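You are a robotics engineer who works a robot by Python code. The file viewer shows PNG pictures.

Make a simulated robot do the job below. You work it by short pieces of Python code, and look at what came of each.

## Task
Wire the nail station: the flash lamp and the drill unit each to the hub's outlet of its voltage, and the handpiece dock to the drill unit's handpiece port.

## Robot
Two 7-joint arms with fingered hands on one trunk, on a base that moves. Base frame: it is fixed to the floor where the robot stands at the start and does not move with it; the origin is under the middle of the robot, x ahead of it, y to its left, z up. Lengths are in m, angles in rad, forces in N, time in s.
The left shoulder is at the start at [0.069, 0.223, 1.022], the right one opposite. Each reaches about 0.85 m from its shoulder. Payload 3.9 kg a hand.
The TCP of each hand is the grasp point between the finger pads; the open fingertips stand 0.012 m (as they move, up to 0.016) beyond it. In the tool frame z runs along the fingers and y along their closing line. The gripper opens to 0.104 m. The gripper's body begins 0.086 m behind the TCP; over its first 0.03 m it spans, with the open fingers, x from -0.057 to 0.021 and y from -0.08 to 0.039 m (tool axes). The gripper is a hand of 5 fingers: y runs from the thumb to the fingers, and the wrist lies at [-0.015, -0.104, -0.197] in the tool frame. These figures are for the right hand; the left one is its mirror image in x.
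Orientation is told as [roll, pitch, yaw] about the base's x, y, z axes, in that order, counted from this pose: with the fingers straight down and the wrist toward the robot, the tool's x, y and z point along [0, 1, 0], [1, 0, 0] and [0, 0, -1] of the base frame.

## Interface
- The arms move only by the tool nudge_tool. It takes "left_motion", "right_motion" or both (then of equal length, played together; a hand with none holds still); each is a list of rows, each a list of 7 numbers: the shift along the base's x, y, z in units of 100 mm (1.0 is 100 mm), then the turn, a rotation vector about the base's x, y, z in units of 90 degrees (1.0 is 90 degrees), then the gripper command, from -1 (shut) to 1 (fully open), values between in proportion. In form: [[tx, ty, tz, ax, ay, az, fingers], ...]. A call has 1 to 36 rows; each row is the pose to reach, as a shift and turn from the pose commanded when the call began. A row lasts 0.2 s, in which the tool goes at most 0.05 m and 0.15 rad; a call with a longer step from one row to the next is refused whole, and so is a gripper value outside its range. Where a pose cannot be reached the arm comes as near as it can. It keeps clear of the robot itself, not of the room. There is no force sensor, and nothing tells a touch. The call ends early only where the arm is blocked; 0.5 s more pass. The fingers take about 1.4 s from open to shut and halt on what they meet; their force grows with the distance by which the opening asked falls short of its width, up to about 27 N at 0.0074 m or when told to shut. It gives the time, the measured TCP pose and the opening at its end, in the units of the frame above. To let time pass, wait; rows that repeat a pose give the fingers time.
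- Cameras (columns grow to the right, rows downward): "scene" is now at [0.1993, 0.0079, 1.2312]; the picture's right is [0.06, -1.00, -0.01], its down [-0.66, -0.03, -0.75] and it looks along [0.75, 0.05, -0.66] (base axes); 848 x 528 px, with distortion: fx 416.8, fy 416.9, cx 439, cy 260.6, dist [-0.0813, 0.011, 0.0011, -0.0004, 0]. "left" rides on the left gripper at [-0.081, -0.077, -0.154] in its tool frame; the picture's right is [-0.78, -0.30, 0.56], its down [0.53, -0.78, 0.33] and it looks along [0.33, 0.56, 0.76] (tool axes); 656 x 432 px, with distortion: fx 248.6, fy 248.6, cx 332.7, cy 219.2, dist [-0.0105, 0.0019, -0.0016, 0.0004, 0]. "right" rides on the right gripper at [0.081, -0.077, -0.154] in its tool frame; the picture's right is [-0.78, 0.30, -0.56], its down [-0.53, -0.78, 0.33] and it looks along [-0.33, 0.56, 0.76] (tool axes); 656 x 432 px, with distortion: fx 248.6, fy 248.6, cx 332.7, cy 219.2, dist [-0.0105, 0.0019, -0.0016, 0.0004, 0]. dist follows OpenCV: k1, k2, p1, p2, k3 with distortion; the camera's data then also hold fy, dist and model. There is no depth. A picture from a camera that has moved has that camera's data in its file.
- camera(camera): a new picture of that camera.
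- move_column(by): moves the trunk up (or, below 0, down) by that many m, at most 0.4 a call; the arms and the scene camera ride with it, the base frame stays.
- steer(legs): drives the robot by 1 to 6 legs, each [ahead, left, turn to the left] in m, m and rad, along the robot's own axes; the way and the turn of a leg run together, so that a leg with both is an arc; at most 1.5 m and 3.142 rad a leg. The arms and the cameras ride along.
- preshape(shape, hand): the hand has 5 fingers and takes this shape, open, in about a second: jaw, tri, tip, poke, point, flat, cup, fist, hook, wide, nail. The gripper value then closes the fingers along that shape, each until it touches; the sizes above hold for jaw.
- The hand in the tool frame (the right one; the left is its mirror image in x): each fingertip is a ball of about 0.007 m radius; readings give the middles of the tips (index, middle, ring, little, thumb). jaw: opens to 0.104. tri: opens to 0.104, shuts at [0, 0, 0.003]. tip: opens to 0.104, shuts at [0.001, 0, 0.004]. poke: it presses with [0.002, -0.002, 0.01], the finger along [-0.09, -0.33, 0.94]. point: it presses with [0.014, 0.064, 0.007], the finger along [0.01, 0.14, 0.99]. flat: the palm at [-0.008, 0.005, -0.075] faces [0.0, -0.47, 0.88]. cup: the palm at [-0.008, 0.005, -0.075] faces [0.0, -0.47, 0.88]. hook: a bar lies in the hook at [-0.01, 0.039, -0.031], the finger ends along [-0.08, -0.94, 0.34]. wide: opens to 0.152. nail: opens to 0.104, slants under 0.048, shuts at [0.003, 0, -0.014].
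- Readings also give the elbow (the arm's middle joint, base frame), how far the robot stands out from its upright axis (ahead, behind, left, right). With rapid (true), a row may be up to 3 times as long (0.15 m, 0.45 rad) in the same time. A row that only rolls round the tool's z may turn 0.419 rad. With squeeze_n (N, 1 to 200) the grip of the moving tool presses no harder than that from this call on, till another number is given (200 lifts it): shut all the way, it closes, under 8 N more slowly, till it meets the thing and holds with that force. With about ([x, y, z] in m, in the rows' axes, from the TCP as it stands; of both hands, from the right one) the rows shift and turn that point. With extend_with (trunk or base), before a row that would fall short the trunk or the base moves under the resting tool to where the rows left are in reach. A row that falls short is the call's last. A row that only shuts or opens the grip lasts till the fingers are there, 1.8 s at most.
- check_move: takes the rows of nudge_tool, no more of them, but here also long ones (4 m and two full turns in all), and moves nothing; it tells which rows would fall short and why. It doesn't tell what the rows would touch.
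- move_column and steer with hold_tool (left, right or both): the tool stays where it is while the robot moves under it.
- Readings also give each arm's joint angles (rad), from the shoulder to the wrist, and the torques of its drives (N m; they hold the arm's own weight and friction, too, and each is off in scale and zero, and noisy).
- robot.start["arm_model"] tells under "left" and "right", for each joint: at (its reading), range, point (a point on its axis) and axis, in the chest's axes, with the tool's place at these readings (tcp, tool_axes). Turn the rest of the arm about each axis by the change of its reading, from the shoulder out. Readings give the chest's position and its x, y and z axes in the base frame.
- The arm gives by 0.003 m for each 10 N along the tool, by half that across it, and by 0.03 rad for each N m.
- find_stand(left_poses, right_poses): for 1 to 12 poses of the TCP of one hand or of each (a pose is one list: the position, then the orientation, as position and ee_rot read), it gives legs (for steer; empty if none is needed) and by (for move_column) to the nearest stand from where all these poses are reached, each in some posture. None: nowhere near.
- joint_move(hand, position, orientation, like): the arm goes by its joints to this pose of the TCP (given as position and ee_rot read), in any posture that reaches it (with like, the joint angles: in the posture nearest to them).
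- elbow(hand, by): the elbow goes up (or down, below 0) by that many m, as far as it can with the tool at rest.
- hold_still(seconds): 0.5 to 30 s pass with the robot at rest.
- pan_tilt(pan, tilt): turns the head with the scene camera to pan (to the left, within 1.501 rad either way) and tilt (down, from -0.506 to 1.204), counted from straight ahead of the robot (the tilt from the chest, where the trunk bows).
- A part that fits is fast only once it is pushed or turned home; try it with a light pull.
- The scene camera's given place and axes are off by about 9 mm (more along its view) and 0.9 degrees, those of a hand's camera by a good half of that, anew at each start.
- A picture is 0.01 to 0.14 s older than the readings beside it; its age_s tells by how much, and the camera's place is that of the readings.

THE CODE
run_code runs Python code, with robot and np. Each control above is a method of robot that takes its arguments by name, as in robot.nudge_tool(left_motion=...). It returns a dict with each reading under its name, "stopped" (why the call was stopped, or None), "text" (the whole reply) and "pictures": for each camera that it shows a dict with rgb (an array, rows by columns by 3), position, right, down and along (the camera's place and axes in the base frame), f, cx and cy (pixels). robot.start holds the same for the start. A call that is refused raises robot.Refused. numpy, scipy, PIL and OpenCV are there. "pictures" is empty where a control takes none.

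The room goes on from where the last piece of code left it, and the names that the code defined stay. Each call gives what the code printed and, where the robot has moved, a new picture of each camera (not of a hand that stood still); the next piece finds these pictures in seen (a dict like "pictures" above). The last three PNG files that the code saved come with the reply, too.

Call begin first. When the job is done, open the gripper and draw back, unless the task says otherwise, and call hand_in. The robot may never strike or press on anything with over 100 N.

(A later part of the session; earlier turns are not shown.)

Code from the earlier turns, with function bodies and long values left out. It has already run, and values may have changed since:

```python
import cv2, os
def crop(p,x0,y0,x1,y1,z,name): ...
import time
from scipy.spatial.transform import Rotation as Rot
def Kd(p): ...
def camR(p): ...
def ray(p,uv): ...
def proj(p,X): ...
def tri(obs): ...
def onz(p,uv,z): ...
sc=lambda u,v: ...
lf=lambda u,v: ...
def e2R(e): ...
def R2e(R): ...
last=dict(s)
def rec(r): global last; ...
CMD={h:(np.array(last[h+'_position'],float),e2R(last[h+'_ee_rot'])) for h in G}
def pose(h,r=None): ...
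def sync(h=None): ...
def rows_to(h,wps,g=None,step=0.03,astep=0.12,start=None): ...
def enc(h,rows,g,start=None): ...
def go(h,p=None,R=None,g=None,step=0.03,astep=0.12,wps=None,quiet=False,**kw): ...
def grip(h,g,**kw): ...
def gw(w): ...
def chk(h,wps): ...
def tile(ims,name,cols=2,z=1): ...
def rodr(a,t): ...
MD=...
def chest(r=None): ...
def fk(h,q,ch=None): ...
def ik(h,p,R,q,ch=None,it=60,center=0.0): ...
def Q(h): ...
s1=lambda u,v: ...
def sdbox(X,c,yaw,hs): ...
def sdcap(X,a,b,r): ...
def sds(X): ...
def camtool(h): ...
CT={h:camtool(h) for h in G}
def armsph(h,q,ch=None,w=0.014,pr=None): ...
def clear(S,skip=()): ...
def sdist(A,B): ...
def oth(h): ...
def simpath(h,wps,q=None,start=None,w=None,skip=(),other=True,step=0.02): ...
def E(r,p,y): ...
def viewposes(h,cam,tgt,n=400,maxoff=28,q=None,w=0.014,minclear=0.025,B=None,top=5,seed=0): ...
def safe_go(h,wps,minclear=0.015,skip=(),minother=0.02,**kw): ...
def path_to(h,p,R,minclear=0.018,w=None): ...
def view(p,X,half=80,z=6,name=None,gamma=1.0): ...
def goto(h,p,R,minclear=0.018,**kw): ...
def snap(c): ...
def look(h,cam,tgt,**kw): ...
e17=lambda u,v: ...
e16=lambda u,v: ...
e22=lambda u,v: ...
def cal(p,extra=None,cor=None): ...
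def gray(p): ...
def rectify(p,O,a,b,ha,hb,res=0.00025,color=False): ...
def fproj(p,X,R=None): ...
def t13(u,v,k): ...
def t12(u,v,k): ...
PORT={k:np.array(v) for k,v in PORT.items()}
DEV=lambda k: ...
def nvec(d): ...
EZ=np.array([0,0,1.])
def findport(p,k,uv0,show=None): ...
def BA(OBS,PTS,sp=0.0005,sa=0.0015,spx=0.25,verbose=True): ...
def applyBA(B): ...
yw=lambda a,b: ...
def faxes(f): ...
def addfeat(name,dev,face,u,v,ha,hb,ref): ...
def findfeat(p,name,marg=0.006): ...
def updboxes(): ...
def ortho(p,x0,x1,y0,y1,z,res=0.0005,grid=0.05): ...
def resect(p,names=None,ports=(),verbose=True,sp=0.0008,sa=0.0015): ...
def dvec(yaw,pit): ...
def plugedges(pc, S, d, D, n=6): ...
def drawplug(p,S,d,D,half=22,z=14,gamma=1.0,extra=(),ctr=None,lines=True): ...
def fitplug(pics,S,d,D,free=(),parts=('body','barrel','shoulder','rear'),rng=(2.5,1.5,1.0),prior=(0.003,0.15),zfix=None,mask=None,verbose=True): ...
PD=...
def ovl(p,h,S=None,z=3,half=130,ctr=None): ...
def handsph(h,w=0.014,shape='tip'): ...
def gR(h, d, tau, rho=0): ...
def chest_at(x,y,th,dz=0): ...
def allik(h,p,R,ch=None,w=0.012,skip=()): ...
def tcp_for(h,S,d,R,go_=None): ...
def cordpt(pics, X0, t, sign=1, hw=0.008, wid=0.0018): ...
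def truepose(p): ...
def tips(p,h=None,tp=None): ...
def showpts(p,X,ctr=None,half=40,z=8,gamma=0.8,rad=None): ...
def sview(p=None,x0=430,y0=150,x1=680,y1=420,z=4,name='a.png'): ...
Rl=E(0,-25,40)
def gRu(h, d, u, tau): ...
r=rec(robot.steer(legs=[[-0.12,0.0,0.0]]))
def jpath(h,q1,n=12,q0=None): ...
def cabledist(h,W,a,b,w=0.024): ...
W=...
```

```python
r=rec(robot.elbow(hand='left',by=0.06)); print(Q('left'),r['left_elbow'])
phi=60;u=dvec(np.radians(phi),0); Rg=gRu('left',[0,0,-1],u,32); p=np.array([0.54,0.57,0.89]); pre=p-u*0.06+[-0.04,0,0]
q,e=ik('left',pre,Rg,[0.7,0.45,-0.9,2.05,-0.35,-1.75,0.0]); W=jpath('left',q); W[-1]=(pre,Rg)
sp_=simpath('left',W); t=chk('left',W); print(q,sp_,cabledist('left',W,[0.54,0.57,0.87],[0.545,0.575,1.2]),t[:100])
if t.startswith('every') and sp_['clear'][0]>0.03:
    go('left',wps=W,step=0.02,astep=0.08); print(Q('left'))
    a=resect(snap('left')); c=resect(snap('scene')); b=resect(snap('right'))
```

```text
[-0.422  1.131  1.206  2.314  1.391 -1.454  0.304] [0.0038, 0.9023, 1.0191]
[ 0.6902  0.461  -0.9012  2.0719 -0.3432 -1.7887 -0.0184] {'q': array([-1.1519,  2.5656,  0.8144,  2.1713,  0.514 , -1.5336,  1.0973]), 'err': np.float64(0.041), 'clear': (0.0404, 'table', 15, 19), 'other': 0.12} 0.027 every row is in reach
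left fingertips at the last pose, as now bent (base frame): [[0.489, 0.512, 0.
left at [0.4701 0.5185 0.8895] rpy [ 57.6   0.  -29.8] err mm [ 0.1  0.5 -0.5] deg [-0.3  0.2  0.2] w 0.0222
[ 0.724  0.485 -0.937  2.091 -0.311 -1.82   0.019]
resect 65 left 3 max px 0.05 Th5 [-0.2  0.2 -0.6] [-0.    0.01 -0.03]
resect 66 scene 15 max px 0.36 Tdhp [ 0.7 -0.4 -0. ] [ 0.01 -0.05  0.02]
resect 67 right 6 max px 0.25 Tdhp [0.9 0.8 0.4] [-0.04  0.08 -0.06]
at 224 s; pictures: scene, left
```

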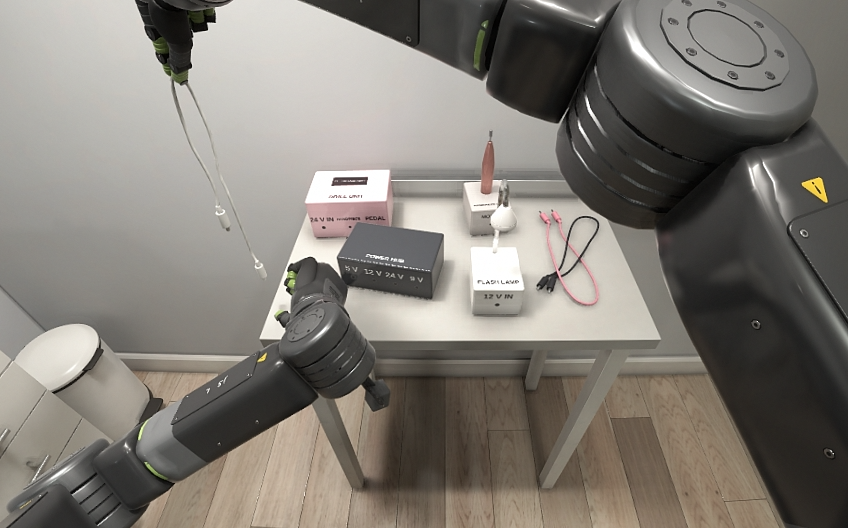

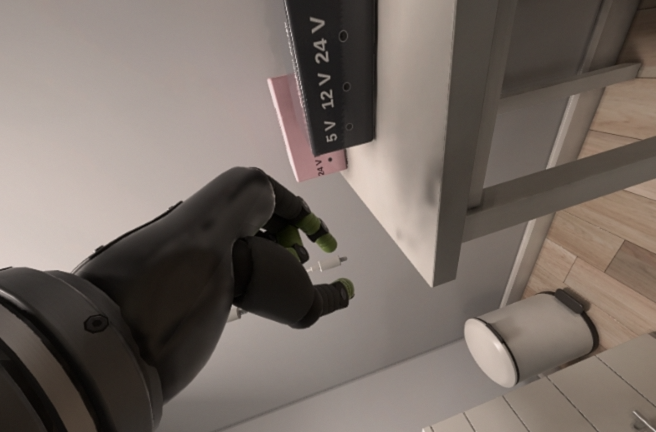

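```python
rec(robot.hold_still(seconds=12))
ims=[]
for k in range(6):
    rec(robot.hold_still(seconds=0.5)); a=snap('left'); ims.append(cv2.resize(a['rgb'][235:295,295:365],None,fx=7,fy=7,interpolation=cv2.INTER_CUBIC))
tile(ims,'a.png',3)
```

```text
at 239 s; pictures: scene, a.png
```

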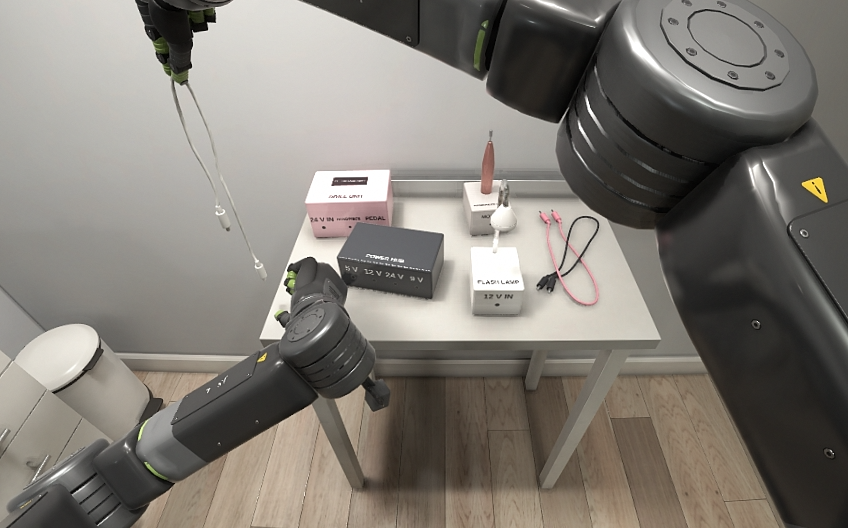

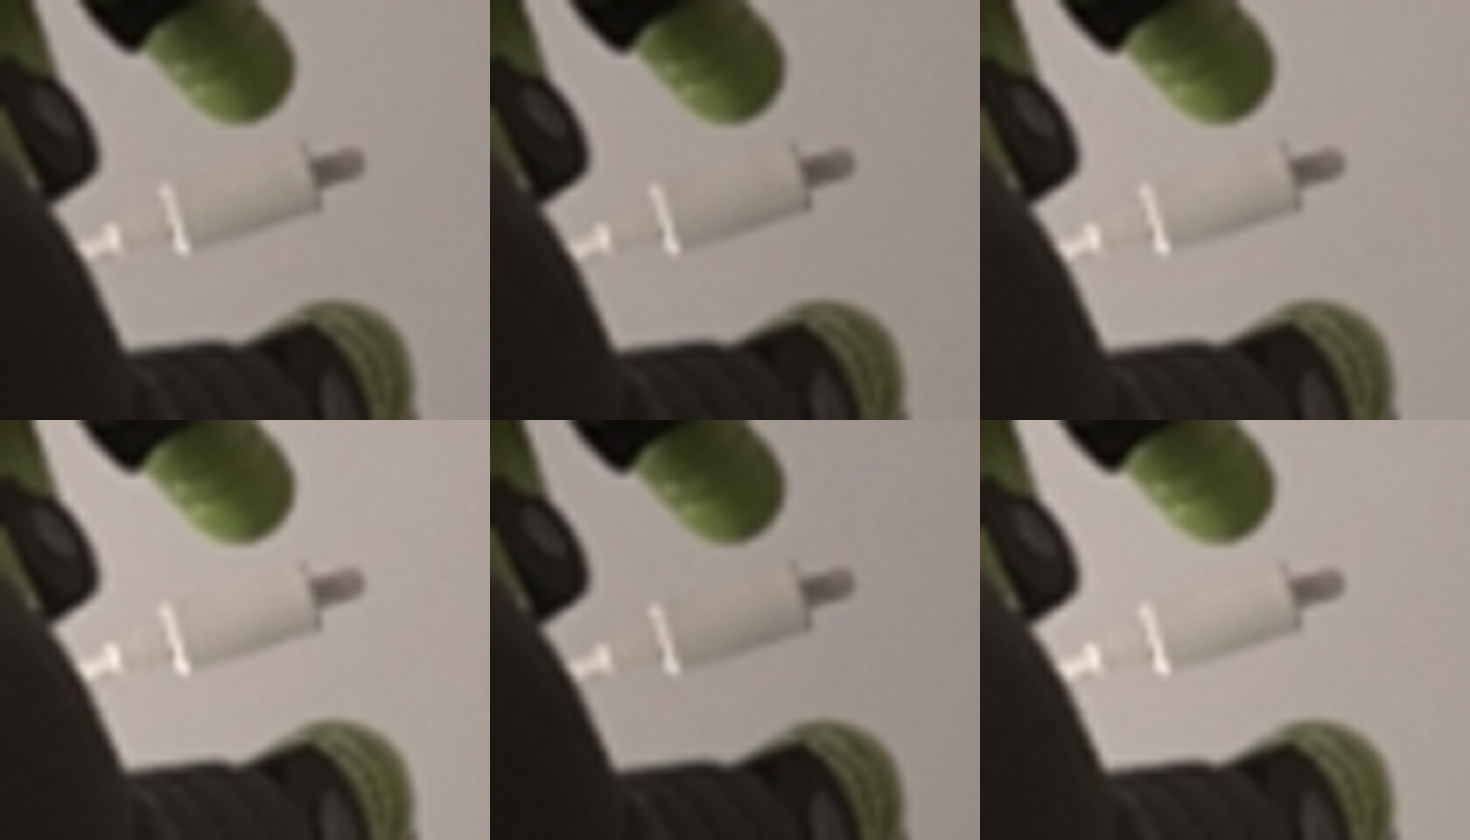

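```python
def snapn(c,n=4,**kw):
    p=snap(c); ims=[p['rgb'].astype(float)]
    for k in range(n-1):
        ims.append(robot.camera(camera=c)['pictures'][c]['rgb'].astype(float))
    p['same']=[float(np.abs(i-ims[0]).mean()) for i in ims[1:]]
    p['rgb']=np.clip(np.mean(ims,0).round(),0,255).astype(np.uint8); return p
a=resect(snapn('left')); c=resect(snapn('scene')); b=resect(snapn('right')); print(a['same'])
tipL=(295+362/7-0.5,235+158/7-0.5); rearL=(295+175/7-0.5,235+218/7-0.5)
T,e=tri([(cal(a),tipL),(cal(c),(265.5,279))]); Rr,e2=tri([(cal(a),rearL),(cal(c),(258.5,264))]); print(T,e,Rr,e2,np.linalg.norm(T-Rr))
d=(T-Rr)/np.linalg.norm(T-Rr); S=T-d*0.010
tile([drawplug(p,S,d,PD['big'],22,12) for p in (a,c,b)],'a.png',3)
```

```text
resect 74 left 3 max px 0.06 Th5 [-0.1  0.3 -0.7] [-0.01  0.02 -0.03]
resect 75 scene 15 max px 0.38 Tdhp [ 0.7 -0.4 -0. ] [ 0.01 -0.04  0.02]
resect 76 right 6 max px 0.26 Tdhp [0.9 0.8 0.4] [-0.03  0.08 -0.06]
[1.454367095754291, 7.133113614122252, 4.53929892163505]
[0.5531 0.5752 0.8656] [array([-0.3, -0.5]), array([-0.3,  0.3])] [0.5552 0.577  0.8977] [array([-0.2, -0.4]), array([-0.3,  0.2])] 0.03227080533048518
at 239 s; pictures: a.png
```

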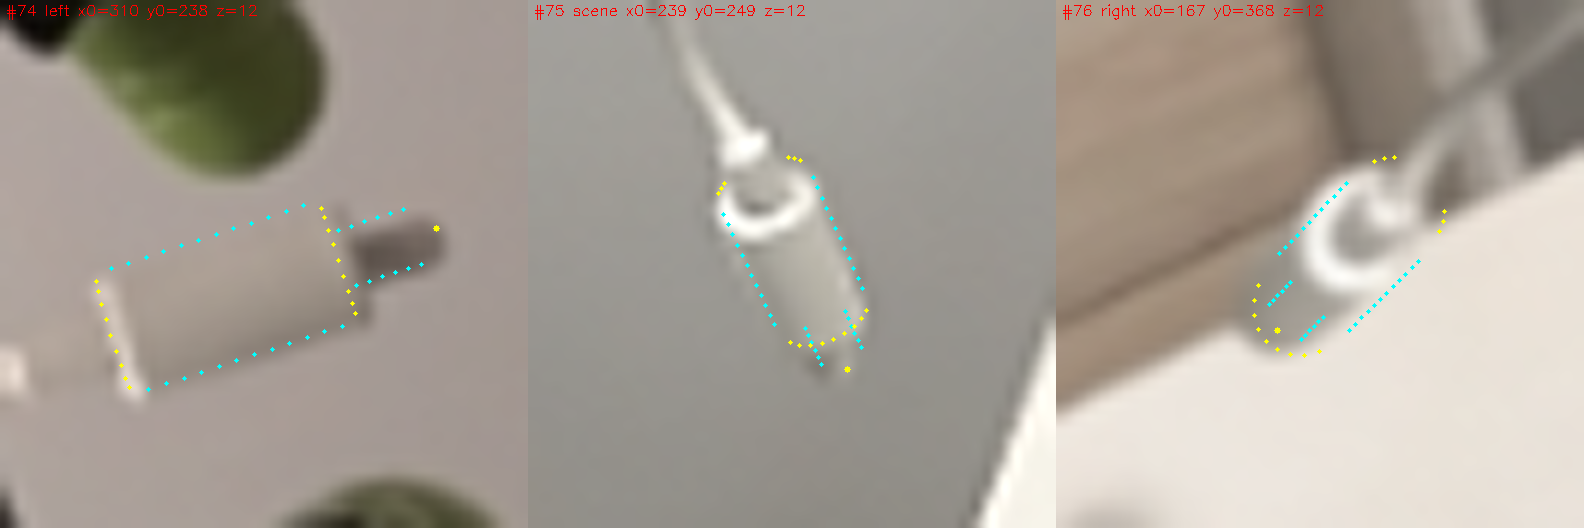

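```python
PD['big'].update(L=0.024,Lb=0.0095); PD['small'].update(L=0.024)
S=T-d*0.0092+np.array([0,0.0005,-0.0005])
Rg=gRu('left',d,u,32); pg=tcp_for('left',S,d,Rg,0.014)
print(d,pg,truepose(a)[0]-CMD['left'][0])
grip('left',gw(0.03))
W=[(pg-u*0.035,Rg),(pg,Rg)]
print(simpath('left',W),chk('left',W)[:50])
go('left',wps=W,step=0.008)
a=resect(snapn('left')); c=resect(snapn('scene')); x,R=truepose(a); print((x-pg)*1e3)
X=np.vstack([tips(a),S-d*0.014,S]); print(X)
tile([showpts(a,X,rad=[.0073,.0073,0,0],half=35,z=10),showpts(c,X,rad=[.0073,.0073,0,0],half=35,z=10)],'a.png')
```

```text
[-0.0639 -0.0566 -0.9963] [0.5532 0.5745 0.8903] [-0.0002  0.0004 -0.0002]
left at [0.4702 0.5186 0.8894] rpy [ 57.6   0.  -29.8] err mm [ 0.2  0.6 -0.6] deg [-0.3  0.2  0.2] w 0.0279
{'q': array([ 0.7487,  0.5479, -0.7119,  1.8673, -0.1008, -1.5451, -0.0864]), 'err': np.float64(0.0), 'clear': (0.0477, 'hub', 13, 3), 'other': 0.171} every row is in reach
left fingertips at the last 
left at [0.5542 0.5748 0.889 ] rpy [ 53.5   1.5 -29.9] err mm [ 1.   0.3 -1.3] deg [ 0.1 -0.1  0.1] w 0.0278
resect 77 left 3 max px 0.06 Td24 [-0.1 -0.8 -0.8] [-0.01  0.07 -0.01]
resect 78 scene 14 max px 0.16 Th24 [ 0.3 -0.5  0. ] [-0.   -0.02  0.02]
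[ 0.5102 -0.3824 -0.7181]
[[0.5732 0.5666 0.8862]
 [0.5349 0.5881 0.8885]
 [0.5546 0.577  0.8882]
 [0.5537 0.5762 0.8742]]
at 243 s; pictures: scene, left, a.png
```

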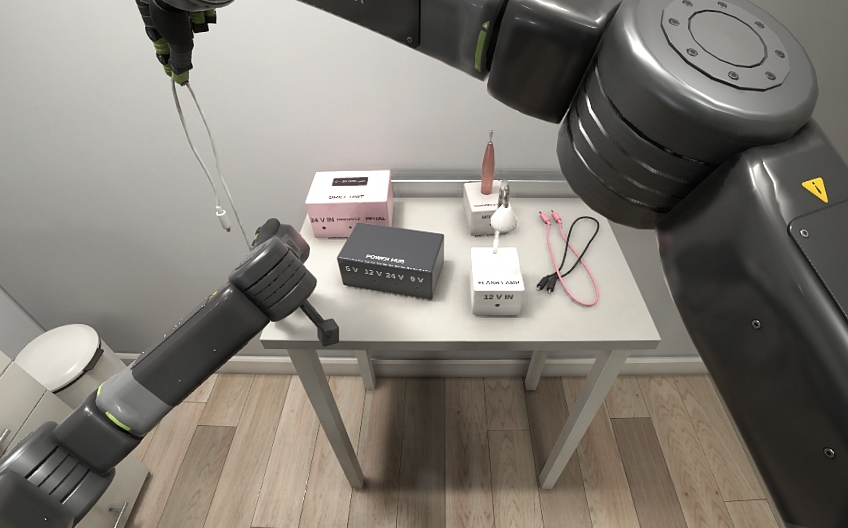

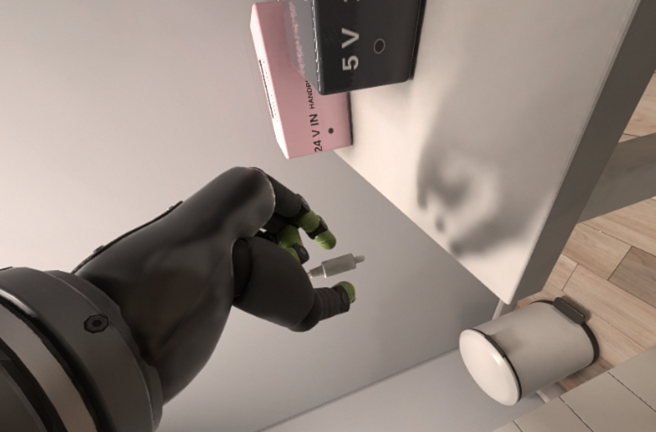

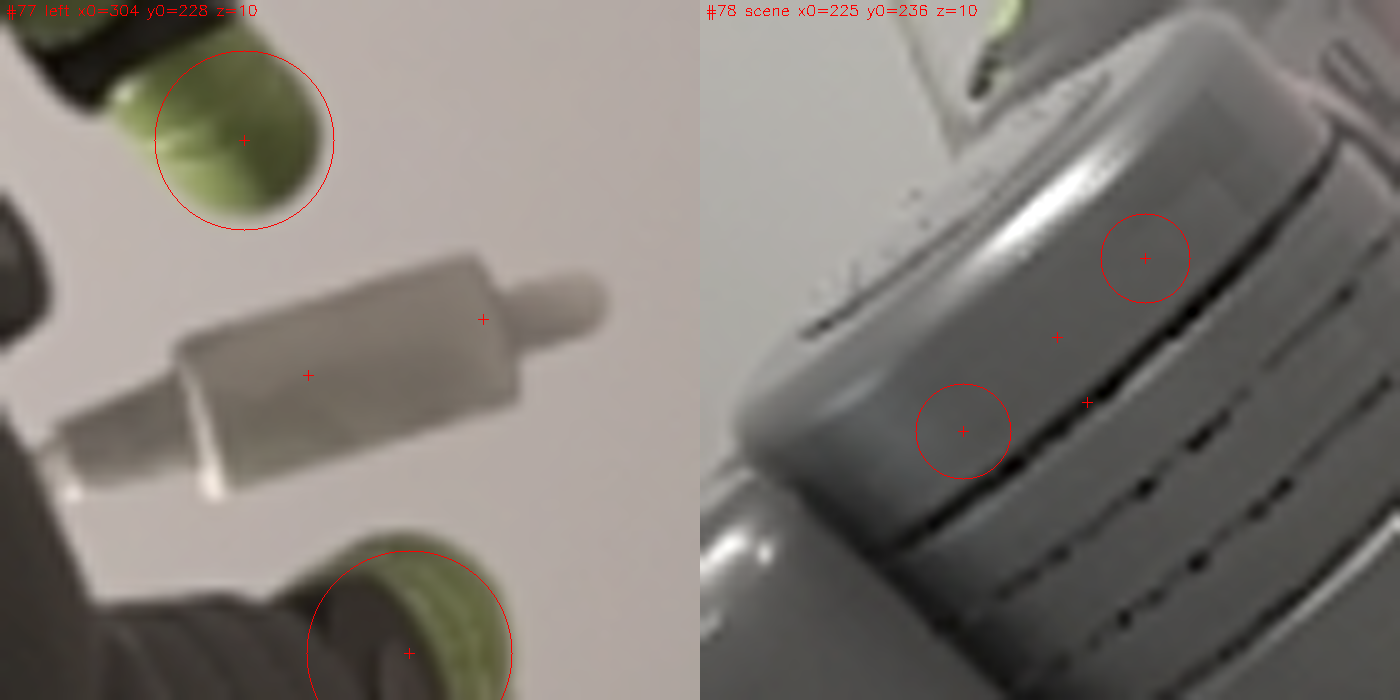

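```python
grip('left',-1,squeeze_n=10); print(last['left_fingertips'])
a1=snapn('left')
rec(robot.hold_still(seconds=2)); print(last['left_fingertips'],last['left_grip_width'])
a=resect(snapn('left'))
tile([showpts(p,tips(p),rad=[.0073,.0073],half=35,z=10) for p in (a1,a)],'a.png')
```

```text
left at [0.5541 0.5746 0.8892] rpy [ 53.5   1.5 -29.9] err mm [ 0.9  0.1 -1.1] deg [ 0.1 -0.1  0.1] w 0.0076
[[-0.0036, 0.0086, 0.0041], [0.0088, -0.004, -0.0542], [0.0252, -0.0072, -0.0612], [0.036, -0.0075, -0.0673], [0.0001, -0.0131, 0.0034]]
[[-0.0034, 0.0095, 0.0047], [0.0083, -0.0025, -0.0596], [0.0254, -0.0042, -0.0657], [0.0368, -0.005, -0.0707], [-0.0019, -0.0129, 0.002]] 0.0076
resect 80 left 3 max px 0.09 Td24 [-0.1 -0.8 -0.9] [-0.    0.07 -0.02]
at 247 s; pictures: scene, left, a.png
```

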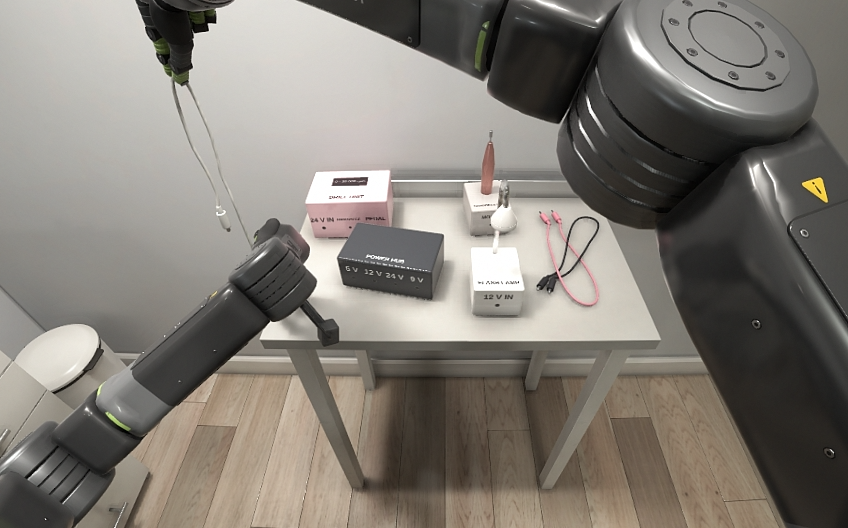

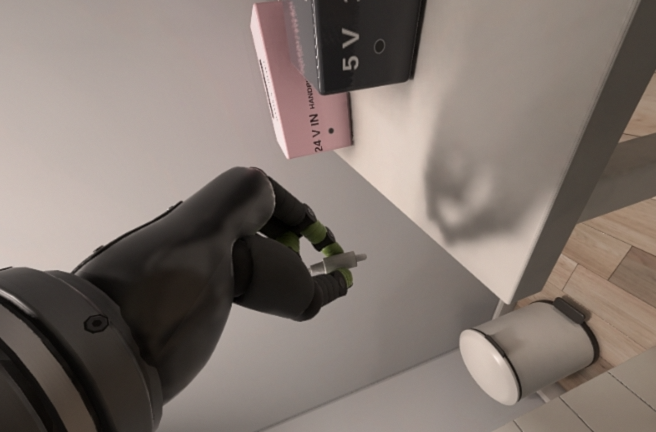

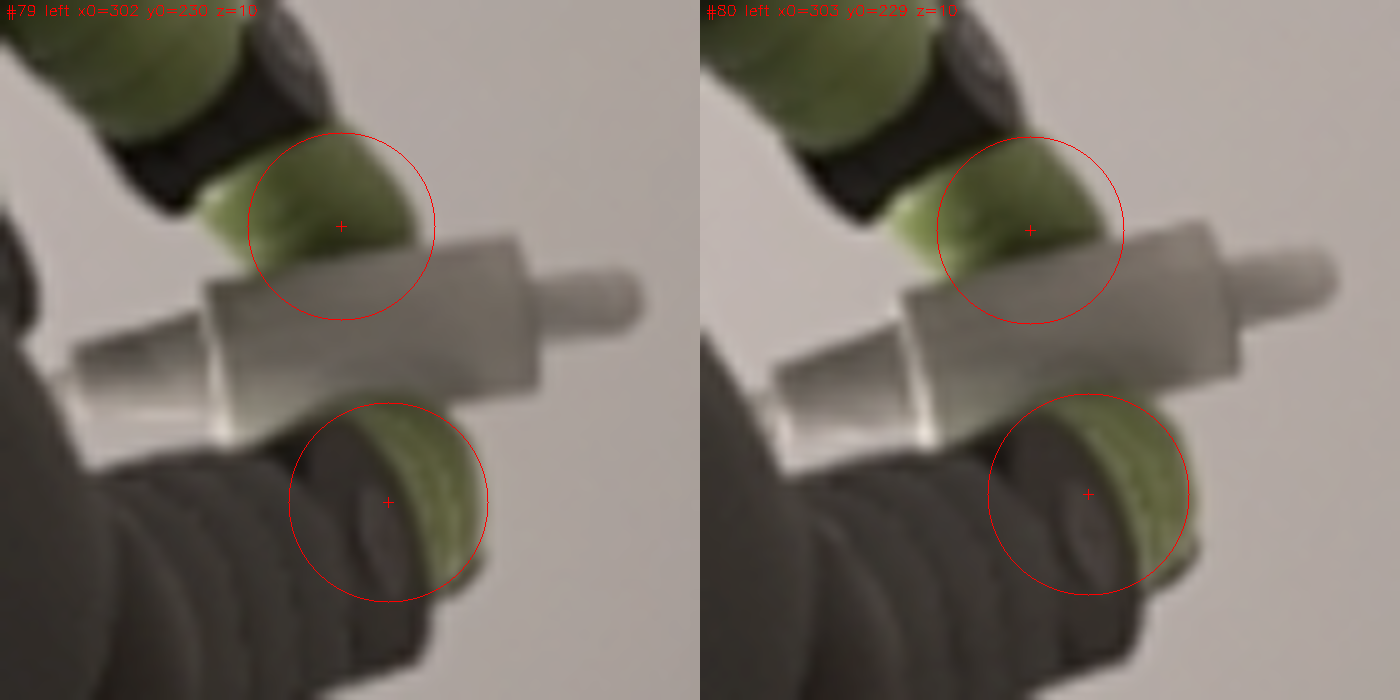

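```python
pl=CMD['left'][0]
W=[(np.array([0.475,0.565,0.905]),Rg)]
print(simpath('left',W),chk('left',W)[:50])
go('right',[0.545,0.565,1.17],Rl,step=0.008)
go('left',wps=W,step=0.008)
W=[(np.array([0.575,0.50,1.12]),Rl),(np.array([0.575,0.495,1.03]),Rl)]
sp_=simpath('right',W); t=chk('right',W); print(sp_,t[:100])
if t.startswith('every') and sp_['other']>0.03: go('right',wps=W,step=0.008)
c=sview(x0=130,x1=450,y0=130,y1=370,z=4); print(last['left_fingertips'])
```

```text
{'q': array([ 0.6867,  0.601 , -0.7686,  2.1564, -0.1307, -1.7683, -0.0285]), 'err': np.float64(0.0), 'clear': (0.0739, 'hub', 13, 0), 'other': 0.179} every row is in reach
left fingertips at the last 
right at [0.5461 0.5637 1.1685] rpy [  0.  -25.   39.9] err mm [ 1.1 -1.3 -1.5] deg [ 0.  -0.  -0.1] w 0.0002
left at [0.4757 0.5646 0.9057] rpy [ 53.5   1.3 -29.9] err mm [ 0.7 -0.4  0.7] deg [-0.  -0.3  0.1] w 0.0076
{'q': array([ 1.8394, -0.0098, -1.7691,  1.1611, -1.9002,  0.4747, -2.4658]), 'err': np.float64(0.0), 'clear': (0.148, 'hub', 12, 9), 'other': 0.062} every row is in reach
right fingertips at the last pose, as now bent (base frame): [[0.575, 0.504, 1
right at [0.5742 0.4928 1.0282] rpy [  0.  -25.   39.9] err mm [-0.8 -2.2 -1.8] deg [ 0.  -0.  -0.1] w 0.0002
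[[-0.0012, 0.0078, 0.0039], [0.0088, -0.0034, -0.0591], [0.0254, -0.0042, -0.0657], [0.0368, -0.005, -0.0707], [-0.0011, -0.0129, 0.002]]
at 257 s; pictures: scene, right, left, a.png
```

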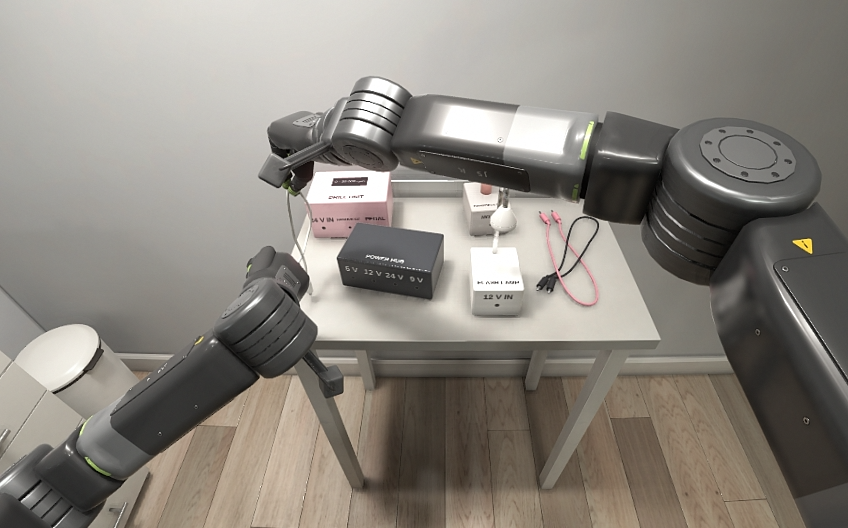

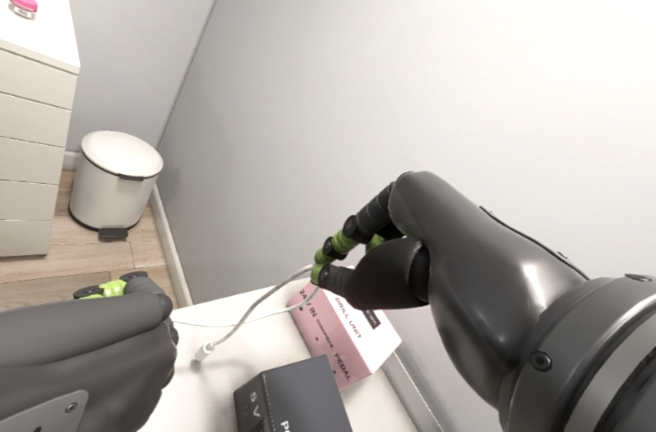

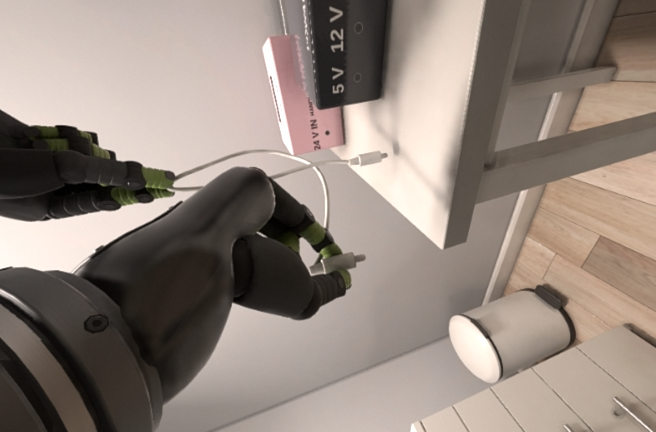

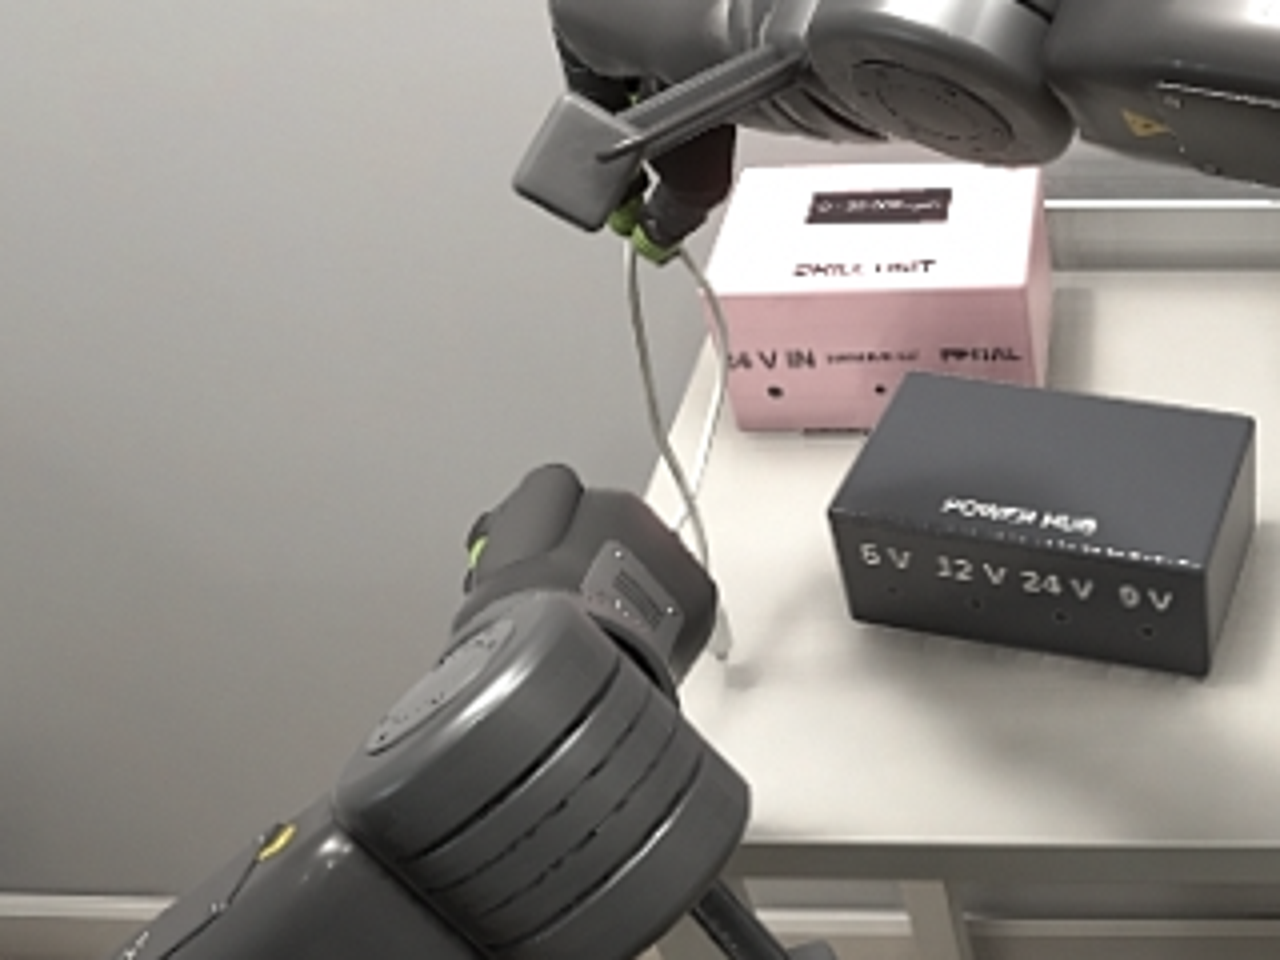

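```python
W=[(np.array([0.59,0.49,1.01]),Rl),(np.array([0.625,0.495,0.965]),Rl)]
sp_=simpath('right',W); t=chk('right',W); print(sp_,t[:100])
if t.startswith('every') and sp_['other']>0.03:
    go('right',wps=W,step=0.007)
    grip('right',gw(0.03),squeeze_n=10)
    W=[(np.array([0.60,0.42,1.06]),Rl),(np.array([0.45,0.25,1.15]),E(0,-25,20))]
    print(simpath('right',W)); safe_go('right',W)
c=sview(x0=130,x1=450,y0=160,y1=400,z=4); print(last['left_fingertips'])
```

```text
{'q': array([ 1.661 , -0.1343, -1.7389,  0.8162, -1.6672,  0.3862, -2.888 ]), 'err': np.float64(0.0), 'clear': (0.0886, 'hub', 12, 4), 'other': 0.048} every row is in reach
right fingertips at the last pose, as now bent (base frame): [[0.625, 0.504, 0
right at [0.6264 0.4936 0.9644] rpy [  0.  -25.   39.9] err mm [ 1.4 -1.4 -0.6] deg [ 0.  -0.  -0.1] w 0.0002
right at [0.6264 0.4935 0.9644] rpy [  0.  -25.   39.9] err mm [ 1.4 -1.5 -0.6] deg [ 0.  -0.  -0.1] w 0.031
{'q': array([ 2.1217,  0.7432, -1.6359,  1.995 , -2.0023,  0.9359, -2.1171]), 'err': np.float64(0.0), 'clear': (0.0885, 'hub', 12, 0), 'other': 0.064}
right at [0.4506 0.2489 1.1486] rpy [ -0.1 -25.   20.3] err mm [ 0.6 -1.1 -1.4] deg [-0.1 -0.1  0.3] w 0.031
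[[-0.0012, 0.0078, 0.0039], [0.0088, -0.0034, -0.0591], [0.0254, -0.0042, -0.0657], [0.0368, -0.005, -0.0707], [-0.0011, -0.0129, 0.002]]
at 265 s; pictures: scene, right, a.png
```

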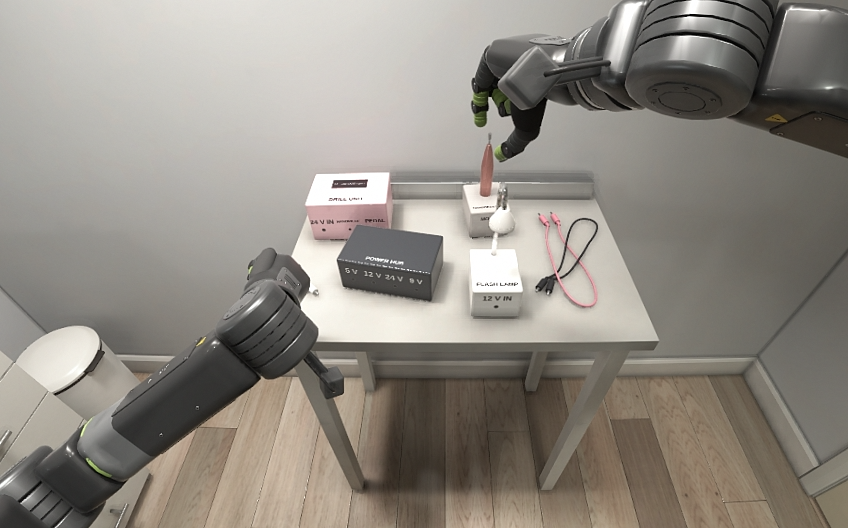

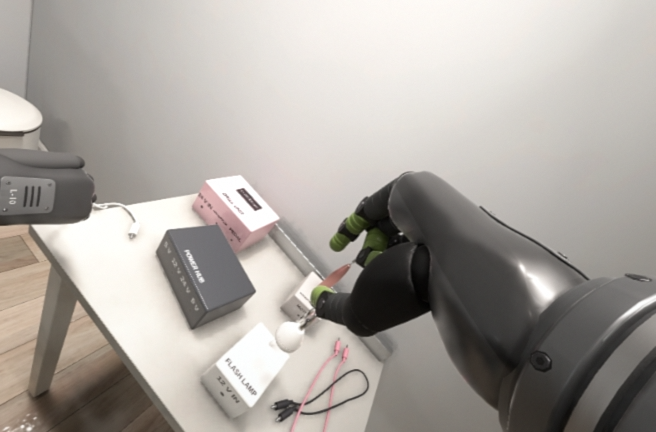

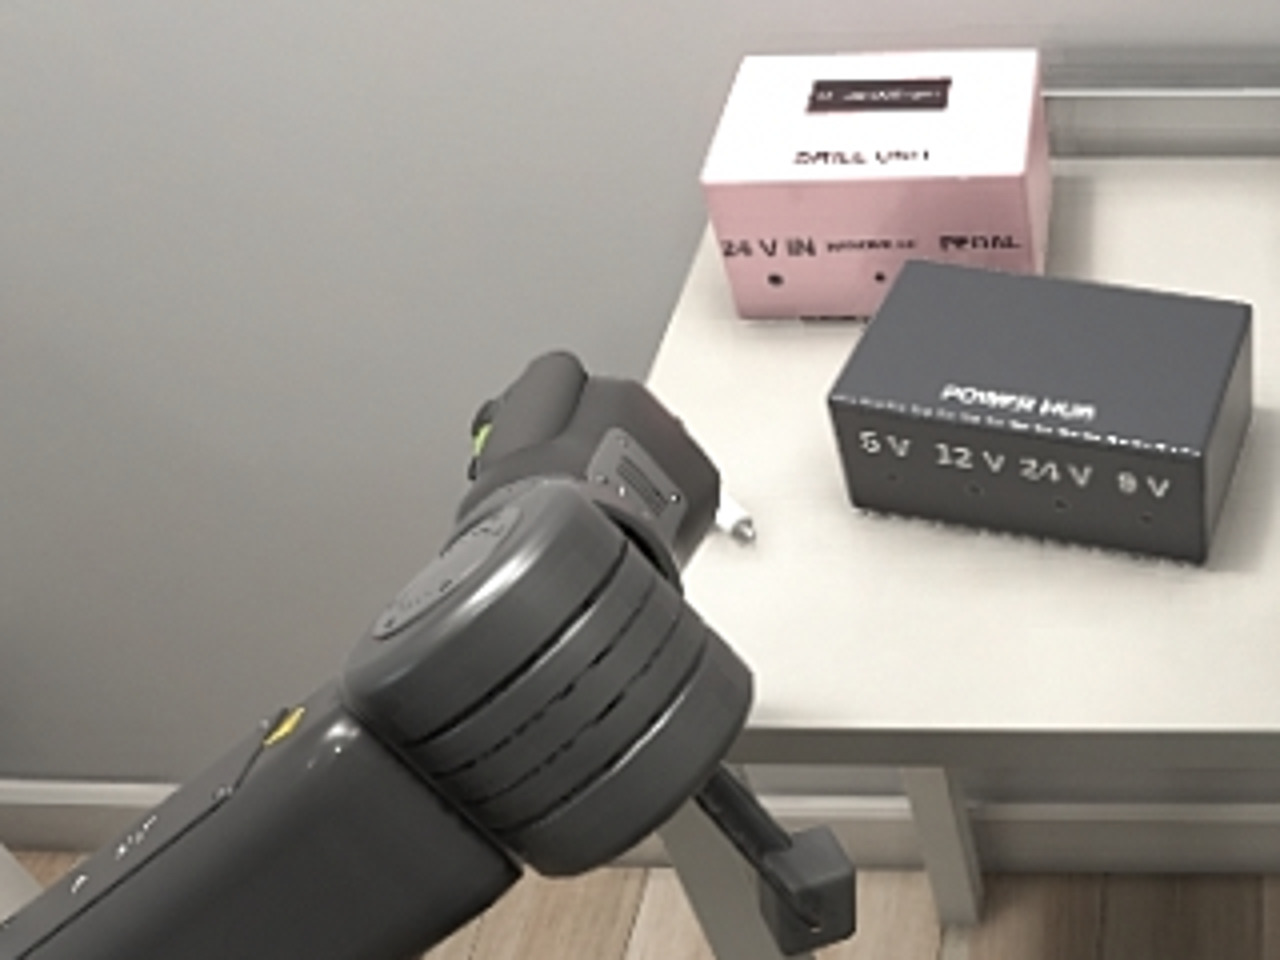

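```python
n,l=nvec('hub')
for rho in (-20,-35):
    R2=gR('left',n,32,rho); p2=tcp_for('left',PORT['h24']-n*0.035,n,R2)
    Rm=gR('left',dvec(np.radians(-90),0),32,0)
    for W in ([(np.array([0.48,0.50,0.92]),Rm),(np.array([0.49,0.42,0.90]),R2),(p2,R2)],[(np.array([0.49,0.44,0.91]),R2),(p2,R2)]):
        print(rho,simpath('left',W),chk('left',rows_to('left',W,step=0.1,astep=0.4))[:200])
    print(allik('left',p2,R2)[:3])
```

```text
-20 {'q': array([ 0.8323,  0.2953, -0.8751,  1.7427,  0.2164, -1.8537,  2.4375]), 'err': np.float64(0.0), 'clear': (0.019, 'table', 15, 28), 'other': 0.127} every row is in reach
left fingertips at the last pose, as now bent (base frame): [[0.508, 0.392, 0.828], [0.47, 0.412, 0.877], [0.454, 0.416, 0.874], [0.441, 0.42, 0.873], [0.5, 0.374, 0.836]]
-20 {'q': array([ 0.5017, -0.2291, -0.268 ,  1.7426, -0.4882, -1.7595,  1.757 ]), 'err': np.float64(0.0), 'clear': (0.019, 'table', 15, 24), 'other': 0.113} every row is in reach
left fingertips at the last pose, as now bent (base frame): [[0.508, 0.392, 0.828], [0.47, 0.412, 0.877], [0.454, 0.416, 0.874], [0.441, 0.42, 0.873], [0.5, 0.374, 0.836]]
[(np.float64(0.61), (0.0169, 'table', 15), array([ 1.62,  0.44, -1.91,  1.74, -2.22,  1.4 , -0.03])), (np.float64(0.59), (0.0169, 'table', 15), array([ 1.59,  0.44, -1.87,  1.74, -2.23,  1.42, -0.05])), (np.float64(0.19), (0.0169, 'table', 15), array([ 0.55, -0.1 , -0.39,  1.74, -0.35, -1.82,  1.89]))]
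-35 {'q': array([ 0.6698,  0.2273, -0.5594,  1.7692,  0.2622, -1.777 ,  2.2923]), 'err': np.float64(0.0), 'clear': (0.0172, 'table', 15, 29), 'other': 0.162} every row is in reach
left fingertips at the last pose, as now bent (base frame): [[0.507, 0.391, 0.826], [0.474, 0.423, 0.872], [0.458, 0.426, 0.869], [0.445, 0.43, 0.869], [0.501, 0.376, 0.839]]
-35 {'q': array([ 0.5152, -0.2023, -0.1377,  1.7691, -0.2224, -1.7869,  1.789 ]), 'err': np.float64(0.0), 'clear': (0.0172, 'table', 15, 26), 'other': 0.121} every row is in reach
left fingertips at the last pose, as now bent (base frame): [[0.507, 0.391, 0.826], [0.474, 0.423, 0.872], [0.458, 0.426, 0.869], [0.445, 0.43, 0.869], [0.501, 0.376, 0.839]]
[(np.float64(0.67), (0.0138, 'table', 15), array([ 1.49,  0.6 , -1.71,  1.77, -2.2 ,  1.25, -0.12])), (np.float64(0.64), (0.0138, 'table', 15), array([ 1.43,  0.6 , -1.64,  1.77, -2.23,  1.29, -0.15])), (np.float64(0.27), (0.0138, 'table', 15), array([ 0.75,  0.33, -0.7 ,  1.77,  0.39, -1.73,  2.43]))]
at 265 s; pictures: scene
```

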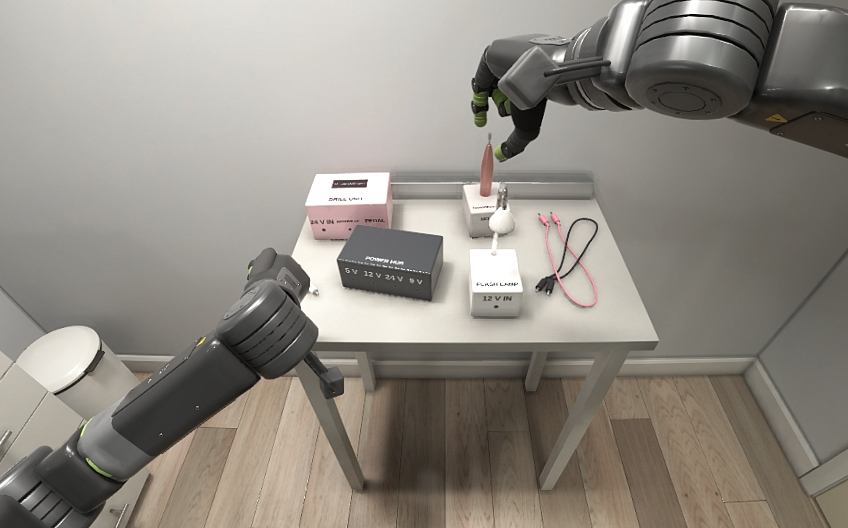

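```python
R2=gR('left',n,32,-30); p2=tcp_for('left',PORT['h24']-n*0.035,n,R2)
W=[(np.array([0.48,0.50,0.92]),Rm),(np.array([0.49,0.42,0.90]),R2),(p2+[0,0,0.02],R2),(p2,R2)]
go('left',wps=W,step=0.012,astep=0.06); print(Q('left'),last['left_fingertips'])
a=resect(snapn('left'))
for o in viewposes('right',[0.43,0.26,0.90],PORT['h24']-n*0.02,B=armsph('left',Q('left')),n=3000,maxoff=35,w=0.03,minclear=0.02): print(round(o[0],2),o[1],np.degrees(R2e(o[2])).round(),o[3],o[4],o[5])
```

```text
left at [0.5034 0.3887 0.8327] rpy [-32.   30.2  69.8] err mm [1.3 1.6 0. ] deg [-0.2  0.   0. ] w 0.0066
[ 0.71   0.243 -0.639  1.778  0.223 -1.815  2.323] [[-0.0012, 0.0078, 0.0039], [0.0088, -0.0034, -0.0591], [0.0254, -0.0042, -0.0657], [0.0368, -0.005, -0.0707], [0.0003, -0.0117, 0.0027]]
resect 83 left 8 max px 0.1 Th5 [ 0.1 -0.7 -0.5] [ 0.03 -0.03 -0.01]
at 278 s; pictures: scene, left
```

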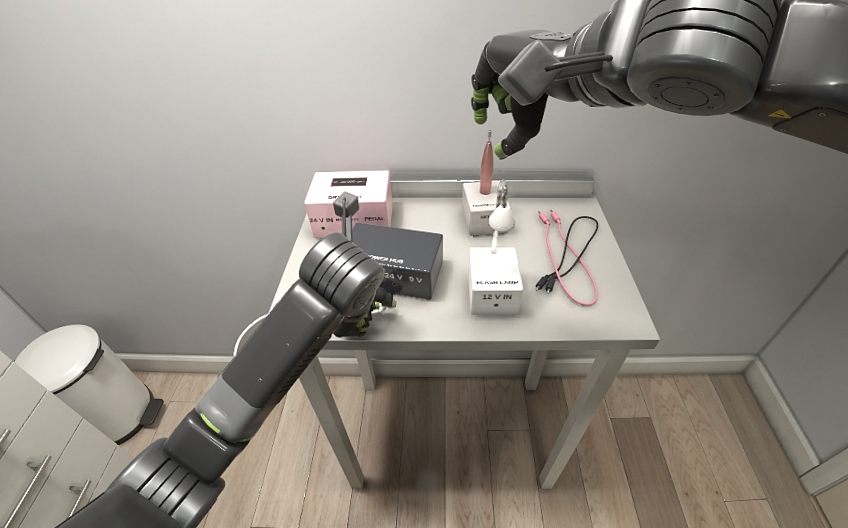

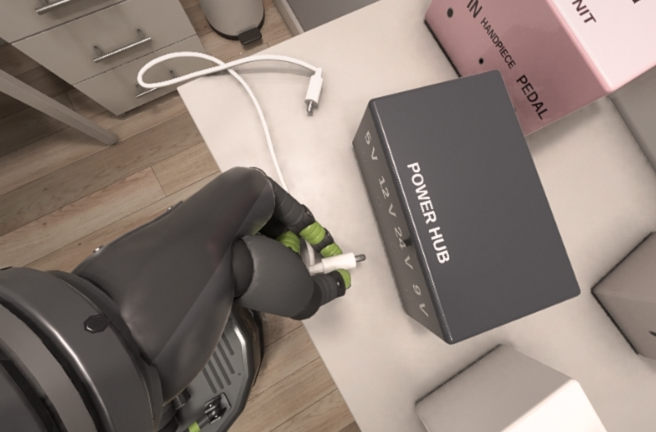

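```python
def sideviews(h,tgt,nrm,az=(50,100),el=(8,45),dist=(0.14,0.28),n=4000,maxoff=33,w=0.012,minclear=0.02,Bs=None,top=6,seed=0,extra=(),minother=0.035):
    # az: degrees from the backward plug axis, >0 on the right side
    rng=np.random.default_rng(seed); ct,cR=CT[h]; ch=chest(); q=Q(h); HS0=handsph(h,w); HS=np.delete(HS0,[23,24,27],0); out=[]
    l=np.cross(EZ,nrm); lo,hi=MD[h]['rng'].T
    for _ in range(n):
        A=np.radians(rng.uniform(*az)); El=np.radians(rng.uniform(*el)); D=rng.uniform(*dist)
        d=-(np.cos(El)*(-nrm*np.cos(A)-l*np.sin(A))+EZ*np.sin(El)); cam=tgt-d*D
        a=np.radians(maxoff)*np.sqrt(rng.random()); b=rng.random()*2*np.pi
        v=cR@np.array([np.sin(a)*np.cos(b),np.sin(a)*np.sin(b),np.cos(a)])
        if (sdcap(HS[:,:3],ct,ct+v*D,0)-HS[:,3]).min()<0.025: continue
        R=Rot.from_rotvec(d*rng.uniform(-np.pi,np.pi)).as_matrix()@Rot.align_vectors([d],[v])[0].as_matrix()
        p=cam-R@ct; S=np.c_[HS0[:,:3]@R.T+p,HS0[:,3]]
        if clear(S)[0]<minclear or sdist(S,Bs)<minother: continue
        ok=True
        for T_ in (tgt,)+tuple(extra):
            dd=T_-cam; L_=np.linalg.norm(dd); los=cam+np.linspace(0,1-0.02/L_,25)[:,None]*dd
            if min(v_.min() for v_ in sds(los).values())<0.003 or (sdcap(Bs[:,:3],cam,T_,0)-Bs[:,3]).min()<0.002: ok=False
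        if not ok: continue
        qq,e=ik(h,p,R,q,ch,it=30,center=0.03)
        if e>0.002: continue
        S=armsph(h,qq,ch,w); c=clear(S); od=sdist(S,Bs)
        if c[0]<minclear or od<minother: continue
        mg=np.minimum(qq-lo,hi-qq).min()
        out.append((0.3*np.linalg.norm(qq-q)+max(0,0.3-mg)*5+D*8+El+max(0,0.04-c[0])*20,p,R,qq,c,(round(np.degrees(A)),round(np.degrees(El)),round(D,3),round(od,3))))
    out.sort(key=lambda x:x[0]); return out[:top]
def both(h,p_in,R_in,w=0.007):
    q,e=ik(h,p_in,R_in,Q(h)); return np.vstack([armsph(h,Q(h),w=w),armsph(h,q,w=w)])
grip('right',gw(0.012))
Bs=armsph('left',Q('left'),w=0.008); Bi=both('left',p2+n*0.035,R2)
t=time.time(); V=sideviews('right',PORT['h24']-n*0.004,n,az=(35,85),Bs=Bi[[i for i in range(len(Bi)) if i%40 not in(12,15,14,11)]],extra=(PORT['h24']-n*0.028,),n=8000)
for o in V: print(round(o[0],2),o[1],np.degrees(R2e(o[2])).round(),o[3],o[4],o[5])
print(time.time()-t,len(Bs))
```

```text
right at [0.4506 0.2485 1.1483] rpy [ -0.1 -25.   20.3] err mm [ 0.6 -1.5 -1.7] deg [-0.1 -0.1  0.3] w 0.0092
2.93 [0.3883 0.3635 0.8079] [107.  55.   2.] [ 0.8425  0.6621 -1.4379  1.755  -2.1414  0.1371 -0.7548] (0.0366, 'table', 13) (67, 15, 0.249, 0.072)
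2.93 [0.388  0.3389 0.8815] [160.  66.  57.] [ 0.867   0.7286 -1.2694  1.738  -0.8575  0.4698 -1.55  ] (0.0475, 'lamp', 23) (81, 17, 0.259, 0.064)
2.95 [0.3917 0.383  0.7955] [105.  44.   2.] [ 0.7282  0.5771 -1.3638  1.6612 -2.3081  0.034  -0.8504] (0.0311, 'table', 13) (62, 12, 0.24, 0.068)
3.0 [0.3995 0.3479 0.8647] [141.  66.  35.] [ 0.8564  0.7002 -1.2901  1.7552 -1.1507  0.3367 -1.3852] (0.0349, 'table', 5) (78, 18, 0.255, 0.059)
3.06 [0.3613 0.4038 0.8124] [106.  18.   3.] [ 0.5875  0.512  -1.3046  1.592  -2.4881 -0.29   -1.1636] (0.0538, 'table', 5) (50, 9, 0.277, 0.066)
3.09 [0.4499 0.3113 0.9329] [176.  42.  48.] [ 0.4404  0.4503 -0.7426  1.6601 -0.646   0.3608 -1.9382] (0.0401, 'lamp', 5) (82, 10, 0.274, 0.049)
4.746500015258789 40
at 279 s; pictures: scene, right
```

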